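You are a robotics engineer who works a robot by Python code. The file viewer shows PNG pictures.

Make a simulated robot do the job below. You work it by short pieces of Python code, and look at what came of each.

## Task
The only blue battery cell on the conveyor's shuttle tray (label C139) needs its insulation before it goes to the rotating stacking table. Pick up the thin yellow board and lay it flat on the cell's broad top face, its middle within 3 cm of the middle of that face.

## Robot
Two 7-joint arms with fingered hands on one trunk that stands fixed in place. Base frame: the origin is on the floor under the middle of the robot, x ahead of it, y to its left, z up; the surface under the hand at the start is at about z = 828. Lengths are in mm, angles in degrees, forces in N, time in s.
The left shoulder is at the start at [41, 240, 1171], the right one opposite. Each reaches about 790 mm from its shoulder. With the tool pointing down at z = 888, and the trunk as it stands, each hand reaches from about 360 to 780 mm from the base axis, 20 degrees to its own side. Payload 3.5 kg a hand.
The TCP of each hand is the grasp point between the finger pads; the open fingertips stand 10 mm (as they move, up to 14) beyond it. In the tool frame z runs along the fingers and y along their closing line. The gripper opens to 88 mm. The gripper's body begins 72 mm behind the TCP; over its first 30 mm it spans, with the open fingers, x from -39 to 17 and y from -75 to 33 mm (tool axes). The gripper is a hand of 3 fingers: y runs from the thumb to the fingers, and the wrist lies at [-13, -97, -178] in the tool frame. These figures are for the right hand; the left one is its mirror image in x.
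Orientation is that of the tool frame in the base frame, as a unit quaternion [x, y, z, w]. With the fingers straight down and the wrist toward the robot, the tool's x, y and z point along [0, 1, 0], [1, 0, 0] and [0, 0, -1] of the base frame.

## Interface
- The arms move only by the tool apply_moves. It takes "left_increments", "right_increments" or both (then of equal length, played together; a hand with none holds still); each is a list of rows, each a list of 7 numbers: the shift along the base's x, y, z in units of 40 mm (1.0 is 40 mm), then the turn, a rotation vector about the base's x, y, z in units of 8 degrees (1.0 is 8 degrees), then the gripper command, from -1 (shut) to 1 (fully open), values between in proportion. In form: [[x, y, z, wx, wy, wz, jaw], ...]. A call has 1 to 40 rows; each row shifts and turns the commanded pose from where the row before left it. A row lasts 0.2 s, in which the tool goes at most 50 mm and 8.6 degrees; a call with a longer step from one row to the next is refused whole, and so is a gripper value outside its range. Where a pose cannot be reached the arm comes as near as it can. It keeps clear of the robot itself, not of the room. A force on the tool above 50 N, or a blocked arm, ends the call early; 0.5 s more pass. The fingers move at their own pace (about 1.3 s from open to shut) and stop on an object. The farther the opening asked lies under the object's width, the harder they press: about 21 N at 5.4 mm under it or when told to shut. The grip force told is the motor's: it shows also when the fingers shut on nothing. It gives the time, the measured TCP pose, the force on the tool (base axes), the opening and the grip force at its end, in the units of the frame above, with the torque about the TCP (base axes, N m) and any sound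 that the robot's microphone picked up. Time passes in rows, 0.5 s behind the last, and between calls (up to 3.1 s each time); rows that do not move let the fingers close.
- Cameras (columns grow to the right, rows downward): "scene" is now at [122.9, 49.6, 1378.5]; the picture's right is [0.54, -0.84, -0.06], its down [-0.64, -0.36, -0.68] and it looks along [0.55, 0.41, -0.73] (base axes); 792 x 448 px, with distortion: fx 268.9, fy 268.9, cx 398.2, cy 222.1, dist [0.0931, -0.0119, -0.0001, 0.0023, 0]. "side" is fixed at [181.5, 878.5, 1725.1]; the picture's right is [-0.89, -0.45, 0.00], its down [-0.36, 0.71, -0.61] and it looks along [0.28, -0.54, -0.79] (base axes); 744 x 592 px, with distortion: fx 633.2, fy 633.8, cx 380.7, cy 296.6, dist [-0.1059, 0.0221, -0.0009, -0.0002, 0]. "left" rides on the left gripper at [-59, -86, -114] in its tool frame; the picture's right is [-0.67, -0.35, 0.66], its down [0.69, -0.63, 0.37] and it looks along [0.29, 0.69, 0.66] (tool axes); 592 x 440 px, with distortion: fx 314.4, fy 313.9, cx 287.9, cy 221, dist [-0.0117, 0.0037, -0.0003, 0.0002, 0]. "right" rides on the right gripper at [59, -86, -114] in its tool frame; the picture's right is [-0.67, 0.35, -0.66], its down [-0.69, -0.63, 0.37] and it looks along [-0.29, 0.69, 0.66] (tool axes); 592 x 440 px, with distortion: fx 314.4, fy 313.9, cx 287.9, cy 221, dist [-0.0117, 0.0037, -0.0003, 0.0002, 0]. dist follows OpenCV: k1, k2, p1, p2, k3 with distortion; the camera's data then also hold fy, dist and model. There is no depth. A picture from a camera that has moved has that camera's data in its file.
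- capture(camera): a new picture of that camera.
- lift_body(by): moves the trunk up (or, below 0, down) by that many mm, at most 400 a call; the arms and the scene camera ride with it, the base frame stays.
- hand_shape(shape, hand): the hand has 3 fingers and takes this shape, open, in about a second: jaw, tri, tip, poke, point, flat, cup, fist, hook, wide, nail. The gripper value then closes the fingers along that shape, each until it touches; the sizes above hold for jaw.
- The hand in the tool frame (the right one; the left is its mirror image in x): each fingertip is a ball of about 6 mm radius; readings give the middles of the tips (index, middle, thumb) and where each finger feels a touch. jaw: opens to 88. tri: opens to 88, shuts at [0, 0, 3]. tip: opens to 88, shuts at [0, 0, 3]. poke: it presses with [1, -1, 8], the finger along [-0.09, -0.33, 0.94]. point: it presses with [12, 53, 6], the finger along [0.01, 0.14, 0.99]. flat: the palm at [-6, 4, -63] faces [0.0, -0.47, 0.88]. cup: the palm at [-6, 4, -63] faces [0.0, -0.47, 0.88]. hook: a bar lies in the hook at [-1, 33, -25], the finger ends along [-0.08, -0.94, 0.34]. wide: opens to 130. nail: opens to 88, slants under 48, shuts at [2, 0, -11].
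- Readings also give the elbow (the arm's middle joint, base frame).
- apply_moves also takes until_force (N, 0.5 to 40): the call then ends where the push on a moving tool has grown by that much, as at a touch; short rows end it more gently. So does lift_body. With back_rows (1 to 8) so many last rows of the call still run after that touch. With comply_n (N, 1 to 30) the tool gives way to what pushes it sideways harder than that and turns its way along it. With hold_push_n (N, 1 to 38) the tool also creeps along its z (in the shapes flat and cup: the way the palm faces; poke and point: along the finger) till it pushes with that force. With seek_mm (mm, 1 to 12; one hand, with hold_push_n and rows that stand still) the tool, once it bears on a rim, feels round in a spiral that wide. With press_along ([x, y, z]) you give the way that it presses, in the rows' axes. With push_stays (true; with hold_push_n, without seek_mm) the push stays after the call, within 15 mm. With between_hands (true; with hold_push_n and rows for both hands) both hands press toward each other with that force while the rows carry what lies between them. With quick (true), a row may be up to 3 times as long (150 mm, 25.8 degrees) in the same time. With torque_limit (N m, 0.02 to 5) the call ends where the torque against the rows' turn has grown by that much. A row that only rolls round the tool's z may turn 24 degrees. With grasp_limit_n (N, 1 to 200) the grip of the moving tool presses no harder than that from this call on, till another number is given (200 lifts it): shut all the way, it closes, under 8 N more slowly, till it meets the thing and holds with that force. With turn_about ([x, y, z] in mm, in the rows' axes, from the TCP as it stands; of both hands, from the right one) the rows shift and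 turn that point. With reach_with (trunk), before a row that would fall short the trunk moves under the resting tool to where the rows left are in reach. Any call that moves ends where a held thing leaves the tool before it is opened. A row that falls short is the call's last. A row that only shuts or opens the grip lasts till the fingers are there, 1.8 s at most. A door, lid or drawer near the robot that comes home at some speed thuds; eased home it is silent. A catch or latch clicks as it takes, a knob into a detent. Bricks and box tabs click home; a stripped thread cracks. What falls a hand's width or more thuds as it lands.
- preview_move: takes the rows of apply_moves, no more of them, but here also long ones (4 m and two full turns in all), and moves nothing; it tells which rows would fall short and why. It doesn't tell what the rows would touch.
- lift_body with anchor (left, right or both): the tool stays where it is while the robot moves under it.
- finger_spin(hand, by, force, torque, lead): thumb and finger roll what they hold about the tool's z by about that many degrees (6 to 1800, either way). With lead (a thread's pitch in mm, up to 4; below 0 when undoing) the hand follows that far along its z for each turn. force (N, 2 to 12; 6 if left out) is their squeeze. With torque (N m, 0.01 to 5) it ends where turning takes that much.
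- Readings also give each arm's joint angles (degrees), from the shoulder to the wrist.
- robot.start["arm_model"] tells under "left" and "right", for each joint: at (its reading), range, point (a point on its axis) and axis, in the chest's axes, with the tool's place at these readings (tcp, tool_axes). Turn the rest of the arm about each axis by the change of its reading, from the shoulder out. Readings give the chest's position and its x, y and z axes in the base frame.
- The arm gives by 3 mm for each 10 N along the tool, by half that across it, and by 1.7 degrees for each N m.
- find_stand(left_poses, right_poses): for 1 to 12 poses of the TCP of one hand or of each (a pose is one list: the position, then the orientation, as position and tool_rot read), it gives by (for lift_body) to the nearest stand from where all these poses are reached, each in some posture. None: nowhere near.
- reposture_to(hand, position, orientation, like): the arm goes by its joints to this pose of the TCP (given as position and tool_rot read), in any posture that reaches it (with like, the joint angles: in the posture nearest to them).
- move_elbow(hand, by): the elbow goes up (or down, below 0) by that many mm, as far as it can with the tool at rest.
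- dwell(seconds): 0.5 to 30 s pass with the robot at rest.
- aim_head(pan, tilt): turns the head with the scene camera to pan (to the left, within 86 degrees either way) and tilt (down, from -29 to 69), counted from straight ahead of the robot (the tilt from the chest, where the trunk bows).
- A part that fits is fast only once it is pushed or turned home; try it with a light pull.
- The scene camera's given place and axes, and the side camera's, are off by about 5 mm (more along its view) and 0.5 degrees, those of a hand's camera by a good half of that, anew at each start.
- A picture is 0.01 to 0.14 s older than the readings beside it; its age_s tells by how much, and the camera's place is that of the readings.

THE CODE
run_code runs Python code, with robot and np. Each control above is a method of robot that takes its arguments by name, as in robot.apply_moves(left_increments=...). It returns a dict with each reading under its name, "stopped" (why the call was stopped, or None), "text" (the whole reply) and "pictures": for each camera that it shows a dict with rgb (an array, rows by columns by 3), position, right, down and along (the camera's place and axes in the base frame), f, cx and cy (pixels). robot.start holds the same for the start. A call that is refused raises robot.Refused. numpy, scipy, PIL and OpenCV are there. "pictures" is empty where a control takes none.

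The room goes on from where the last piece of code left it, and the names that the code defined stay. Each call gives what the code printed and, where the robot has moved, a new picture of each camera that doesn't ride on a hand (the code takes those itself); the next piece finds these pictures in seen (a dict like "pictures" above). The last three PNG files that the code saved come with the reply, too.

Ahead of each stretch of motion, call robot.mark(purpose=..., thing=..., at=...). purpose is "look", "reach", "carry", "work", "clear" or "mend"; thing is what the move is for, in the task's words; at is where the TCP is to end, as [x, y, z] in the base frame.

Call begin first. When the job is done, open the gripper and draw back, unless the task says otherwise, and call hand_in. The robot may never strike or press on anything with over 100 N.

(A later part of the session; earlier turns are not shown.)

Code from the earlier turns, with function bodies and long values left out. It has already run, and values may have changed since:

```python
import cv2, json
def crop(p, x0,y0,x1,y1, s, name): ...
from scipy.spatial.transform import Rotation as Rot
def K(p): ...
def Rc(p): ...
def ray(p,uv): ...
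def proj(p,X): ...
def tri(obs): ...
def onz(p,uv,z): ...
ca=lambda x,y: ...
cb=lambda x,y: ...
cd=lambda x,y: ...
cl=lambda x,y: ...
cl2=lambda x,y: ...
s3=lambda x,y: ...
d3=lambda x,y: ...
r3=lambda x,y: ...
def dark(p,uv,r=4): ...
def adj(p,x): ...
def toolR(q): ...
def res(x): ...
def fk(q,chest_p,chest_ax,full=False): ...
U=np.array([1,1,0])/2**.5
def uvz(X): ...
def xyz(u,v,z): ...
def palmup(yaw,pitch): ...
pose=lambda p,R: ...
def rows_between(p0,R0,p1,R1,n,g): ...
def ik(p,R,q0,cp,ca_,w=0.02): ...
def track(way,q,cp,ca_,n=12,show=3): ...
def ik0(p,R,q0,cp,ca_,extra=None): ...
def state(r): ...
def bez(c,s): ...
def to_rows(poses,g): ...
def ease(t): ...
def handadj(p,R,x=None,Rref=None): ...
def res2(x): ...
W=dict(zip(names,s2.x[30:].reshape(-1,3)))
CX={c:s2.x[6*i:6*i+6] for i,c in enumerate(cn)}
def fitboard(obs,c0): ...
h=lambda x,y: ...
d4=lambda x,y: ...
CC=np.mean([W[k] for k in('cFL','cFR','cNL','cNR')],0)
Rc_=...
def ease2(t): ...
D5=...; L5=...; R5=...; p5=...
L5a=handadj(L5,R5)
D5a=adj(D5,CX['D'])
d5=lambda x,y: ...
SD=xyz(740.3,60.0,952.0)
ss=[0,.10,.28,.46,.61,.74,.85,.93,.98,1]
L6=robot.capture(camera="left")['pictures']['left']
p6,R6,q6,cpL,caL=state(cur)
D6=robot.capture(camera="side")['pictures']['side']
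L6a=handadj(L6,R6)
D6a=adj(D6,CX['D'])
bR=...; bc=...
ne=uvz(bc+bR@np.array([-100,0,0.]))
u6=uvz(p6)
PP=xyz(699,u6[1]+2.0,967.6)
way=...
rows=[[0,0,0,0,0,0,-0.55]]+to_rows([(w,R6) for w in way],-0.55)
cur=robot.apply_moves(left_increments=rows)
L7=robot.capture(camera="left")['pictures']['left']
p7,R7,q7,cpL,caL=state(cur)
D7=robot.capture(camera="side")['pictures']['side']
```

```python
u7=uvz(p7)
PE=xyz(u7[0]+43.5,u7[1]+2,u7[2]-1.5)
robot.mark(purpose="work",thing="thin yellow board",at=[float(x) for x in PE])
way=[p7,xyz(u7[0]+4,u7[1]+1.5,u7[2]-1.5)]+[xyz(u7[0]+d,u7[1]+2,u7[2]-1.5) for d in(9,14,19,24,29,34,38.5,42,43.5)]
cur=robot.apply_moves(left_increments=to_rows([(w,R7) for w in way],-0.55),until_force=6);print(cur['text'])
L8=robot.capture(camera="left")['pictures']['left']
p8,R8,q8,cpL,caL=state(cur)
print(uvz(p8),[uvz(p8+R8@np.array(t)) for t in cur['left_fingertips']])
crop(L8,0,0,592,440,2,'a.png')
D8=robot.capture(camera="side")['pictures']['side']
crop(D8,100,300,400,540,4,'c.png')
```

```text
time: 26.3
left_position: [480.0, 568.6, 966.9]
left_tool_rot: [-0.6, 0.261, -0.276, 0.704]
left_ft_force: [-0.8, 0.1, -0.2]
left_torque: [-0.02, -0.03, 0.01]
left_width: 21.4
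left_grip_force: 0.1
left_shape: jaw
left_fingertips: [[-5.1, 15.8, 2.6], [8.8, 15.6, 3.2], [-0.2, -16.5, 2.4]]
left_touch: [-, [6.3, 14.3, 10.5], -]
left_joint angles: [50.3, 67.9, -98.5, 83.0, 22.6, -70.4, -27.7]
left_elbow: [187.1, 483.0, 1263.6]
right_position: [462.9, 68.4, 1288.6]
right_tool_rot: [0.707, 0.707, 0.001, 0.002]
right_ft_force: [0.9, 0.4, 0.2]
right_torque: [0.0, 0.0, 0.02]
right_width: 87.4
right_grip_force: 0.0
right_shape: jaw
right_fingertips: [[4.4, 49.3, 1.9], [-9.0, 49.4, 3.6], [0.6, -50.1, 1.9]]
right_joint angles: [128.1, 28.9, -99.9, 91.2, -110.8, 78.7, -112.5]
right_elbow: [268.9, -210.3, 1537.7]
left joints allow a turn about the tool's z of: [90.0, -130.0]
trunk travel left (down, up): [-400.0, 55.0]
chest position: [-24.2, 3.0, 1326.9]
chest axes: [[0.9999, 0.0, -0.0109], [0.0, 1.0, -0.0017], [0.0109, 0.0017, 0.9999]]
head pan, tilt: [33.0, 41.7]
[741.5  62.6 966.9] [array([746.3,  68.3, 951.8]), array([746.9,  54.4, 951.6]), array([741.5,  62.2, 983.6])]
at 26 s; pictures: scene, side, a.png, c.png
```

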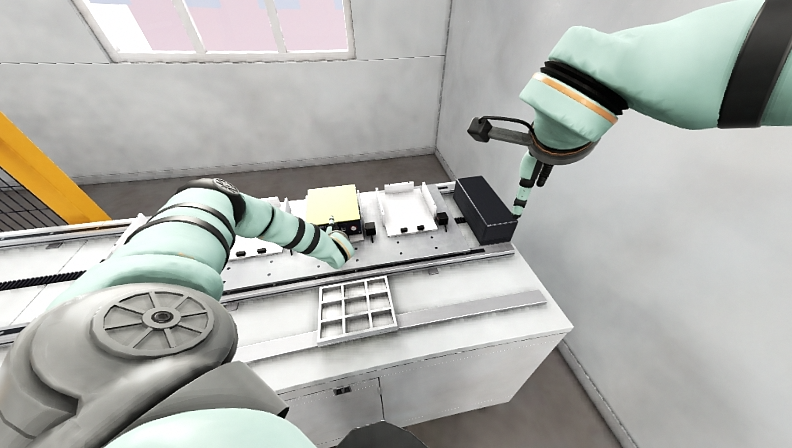

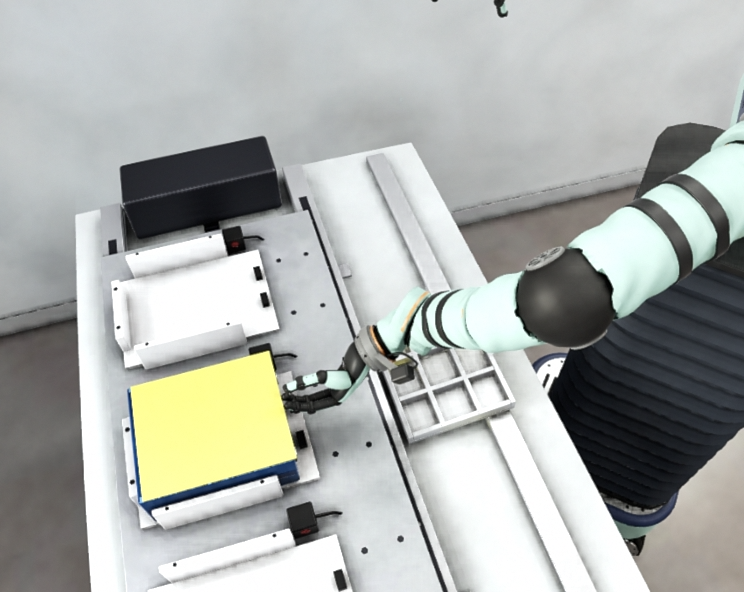

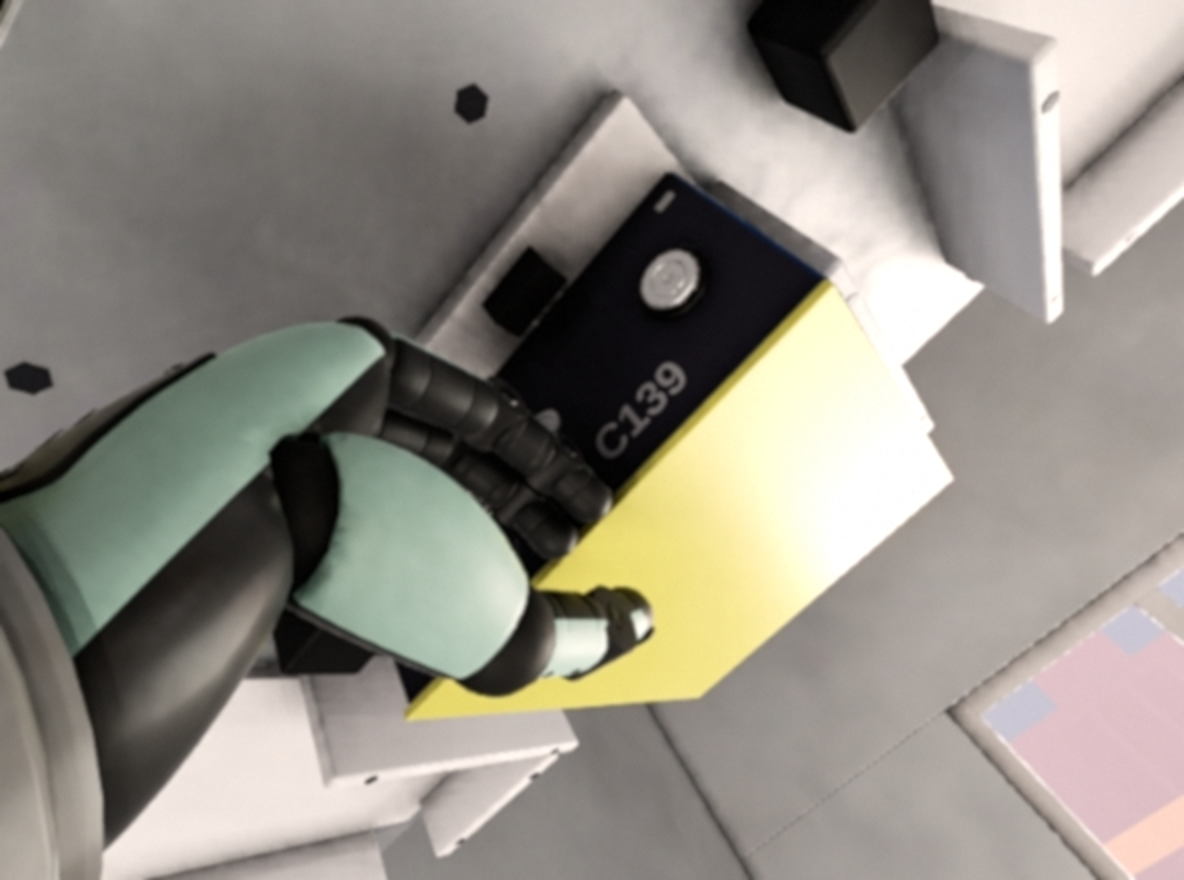

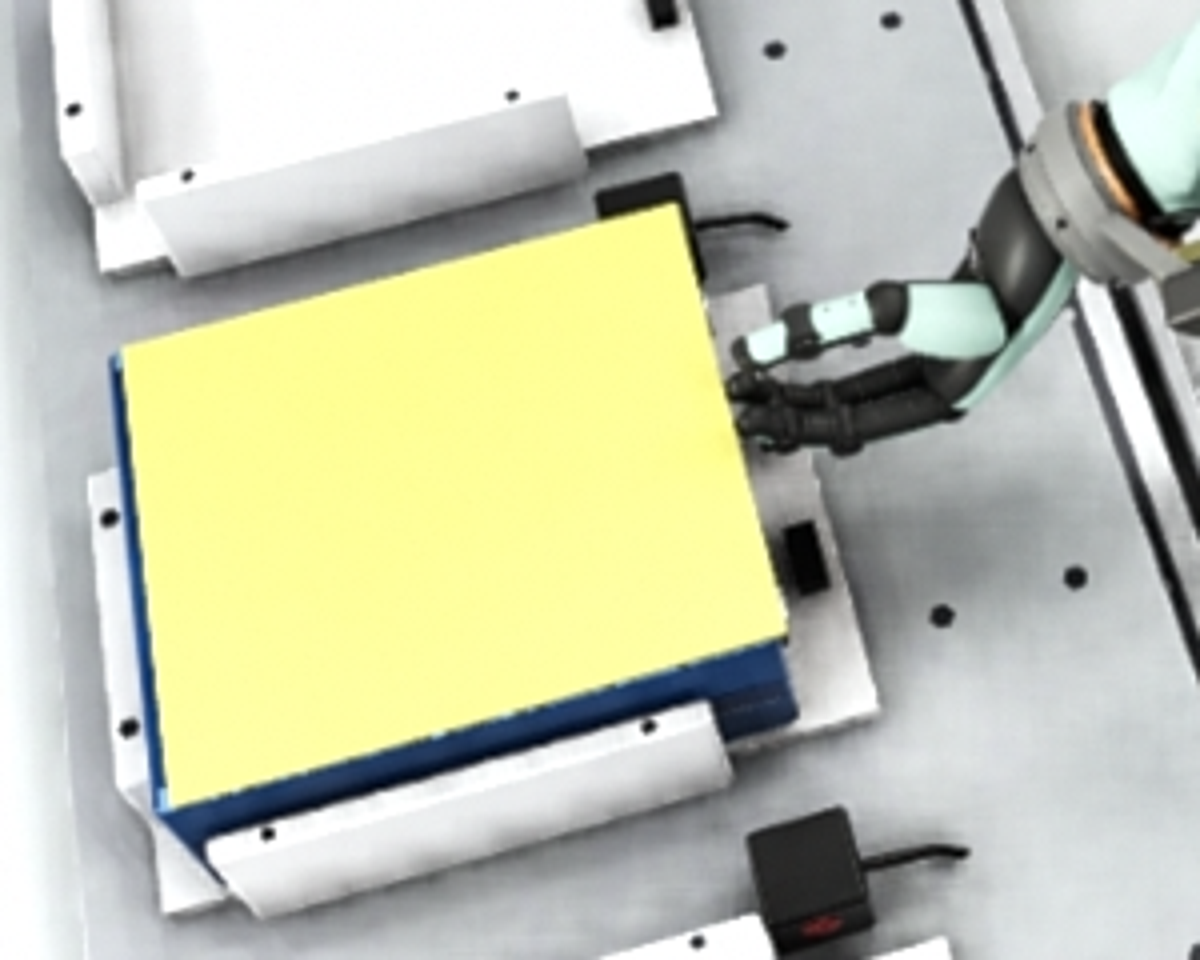

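```python
u8=uvz(p8)
END=xyz(u8[0]-130,u8[1],u8[2]+90)
robot.mark(purpose="clear",thing="thin yellow board",at=[float(x) for x in END])
N=9
poses=[(bez([p8,xyz(u8[0]-80,u8[1],u8[2]),END],ease2(i/N)),R8) for i in range(N+1)]
g=[-0.55,-0.55,-0.3,0,0.3,0.6,0.9,1,1]
rows=to_rows(poses,g)
pv=robot.preview_move(left_increments=rows)['text'];print(pv)
assert pv.startswith('every row')
cur=robot.apply_moves(left_increments=rows);print(cur['text'])
p9,R9,q9,cpL,caL=state(cur)
L9=robot.capture(camera="left")['pictures']['left']
D9=robot.capture(camera="side")['pictures']['side']
crop(L9,0,0,592,440,2,'a.png');crop(D9,100,300,400,540,4,'c.png')
D9a=adj(D9,CX['D'])
rgb=np.asarray(D9['rgb']).astype(int)
m=((rgb[...,0]>200)&(rgb[...,1]>200)&(rgb[...,2]<rgb[...,1]-45)).astype(np.uint8)
cnt=max(cv2.findContours(m,cv2.RETR_EXTERNAL,cv2.CHAIN_APPROX_NONE)[0],key=cv2.contourArea)
quad=cv2.approxPolyDP(cnt,6,True)[:,0]
C4=np.array([uvz(onz(D9a,tuple(map(float,c)),953.5)) for c in quad]);print(C4,'middle',C4.mean(0),'cell',uvz(CC))
```

```text
every row is in reach
left fingertips at the last pose, as now bent (base frame): [[388.0, 485.0, 1041.0], [398.0, 475.0, 1040.0], [389.0, 477.0, 1072.0]]
time: 28.6
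left_position: [390.1, 478.5, 1058.7]
left_tool_rot: [-0.6, 0.261, -0.276, 0.704]
left_ft_force: [0.6, 0.5, -0.1]
left_torque: [-0.01, 0.0, 0.0]
left_width: 78.9
left_grip_force: 0.1
left_shape: jaw
left_fingertips: [[-5.8, 48.8, 1.8], [8.5, 49.2, 3.1], [0.1, -49.9, 1.0]]
left_joint angles: [50.3, 82.1, -93.4, 124.5, 37.5, -105.9, -17.4]
left_elbow: [145.6, 517.5, 1314.8]
right_position: [463.0, 68.5, 1288.5]
right_tool_rot: [0.707, 0.707, 0.001, 0.002]
right_ft_force: [-0.4, 0.6, 0.8]
right_torque: [0.0, 0.0, -0.01]
right_width: 87.4
right_grip_force: 0.1
right_shape: jaw
right_fingertips: [[4.4, 49.3, 1.9], [-9.0, 49.4, 3.6], [0.6, -50.1, 1.9]]
right_joint angles: [128.1, 28.8, -99.9, 91.0, -110.7, 78.7, -112.8]
right_elbow: [268.8, -208.2, 1537.6]
left joints allow a turn about the tool's z of: [100.0, -190.0]
trunk travel left (down, up): [-400.0, 55.0]
chest position: [-25.2, 2.2, 1325.0]
chest axes: [[0.9999, 0.0, -0.011], [0.0, 1.0, -0.0017], [0.011, 0.0017, 0.9999]]
head pan, tilt: [33.0, 41.7]
[[756.2 -25.  953.5]
 [954.3 -24.8 953.5]
 [954.4 145.4 953.5]
 [756.8 145.5 953.5]] middle [855.4  60.3 953.5] cell [860.   60.7 950.7]
at 29 s; pictures: scene, side, a.png, c.png
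```

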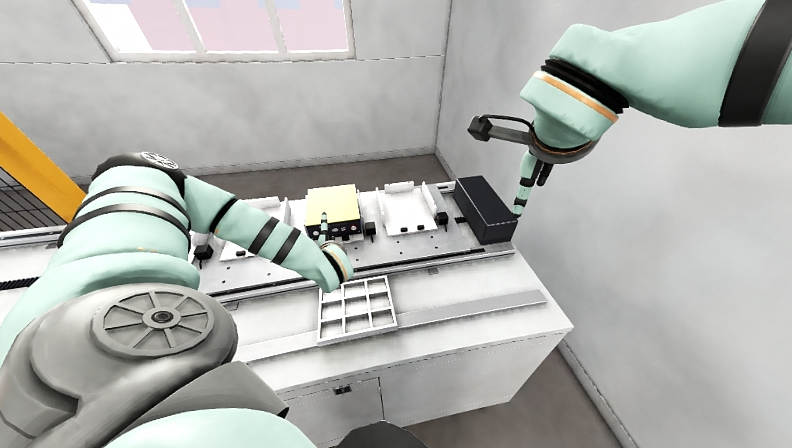

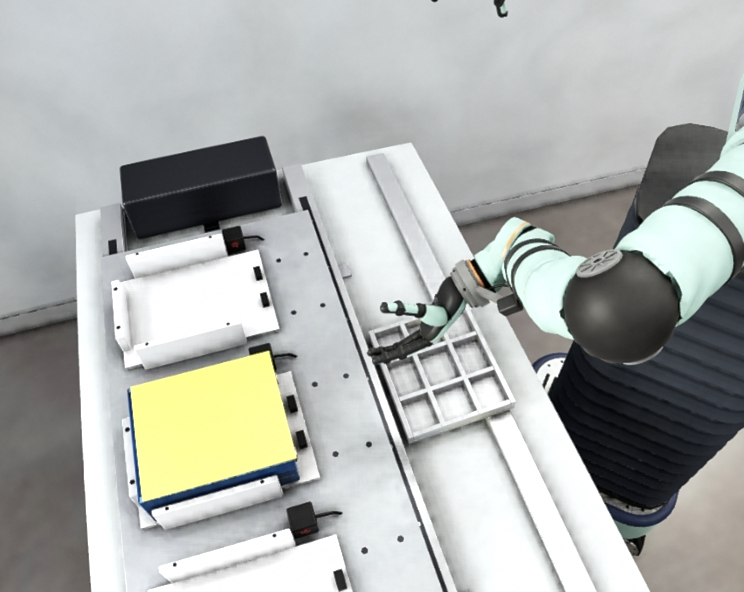

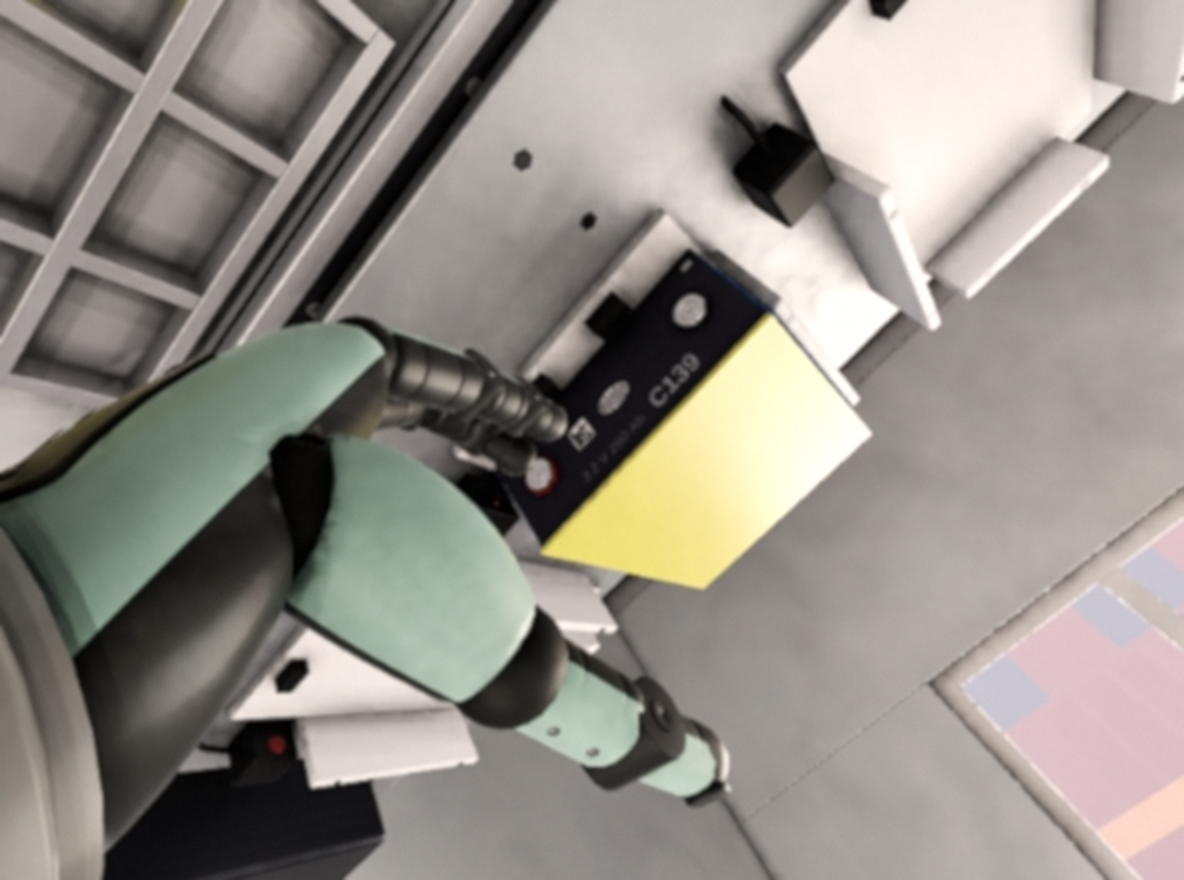

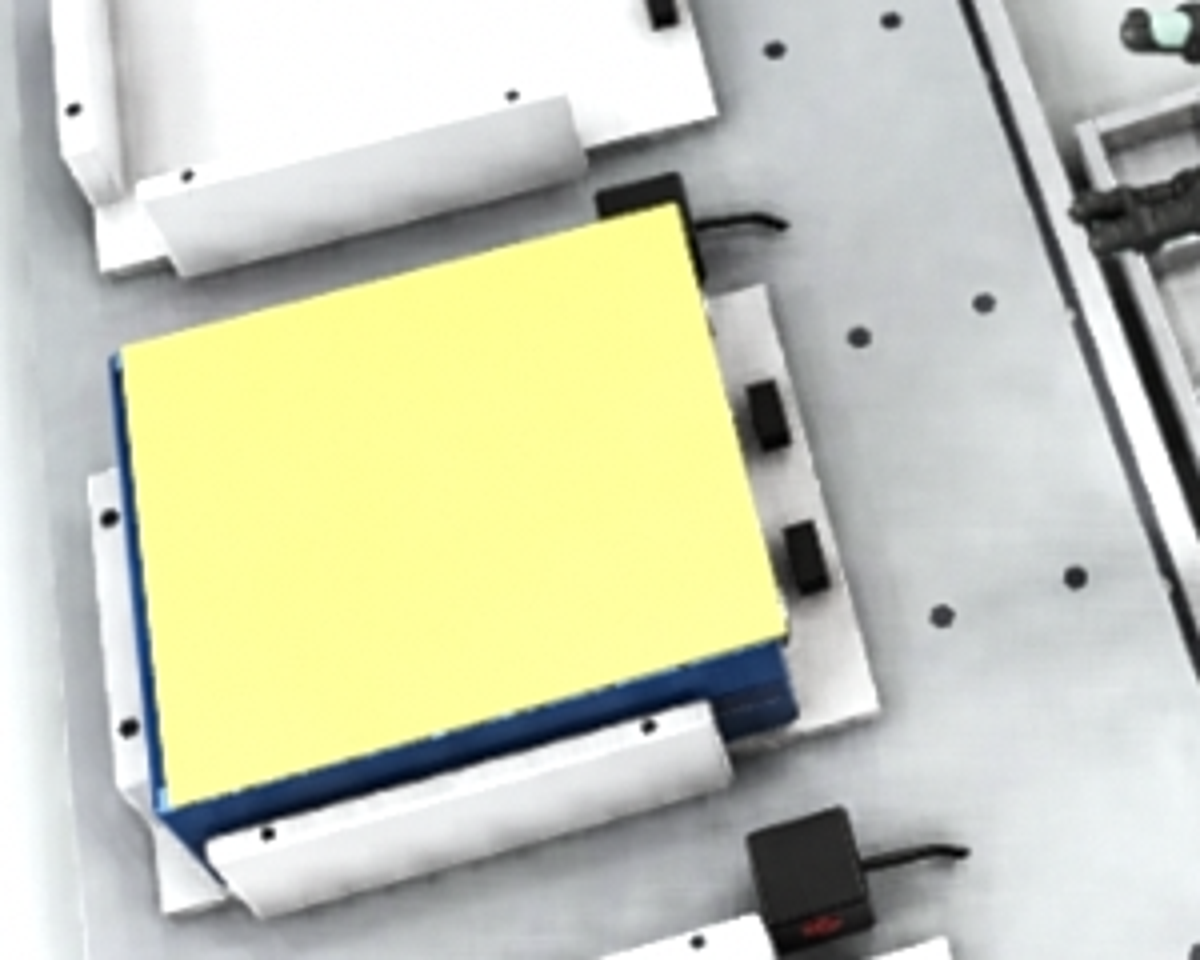

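Request:
hand_in()

```text
Handed in.
```

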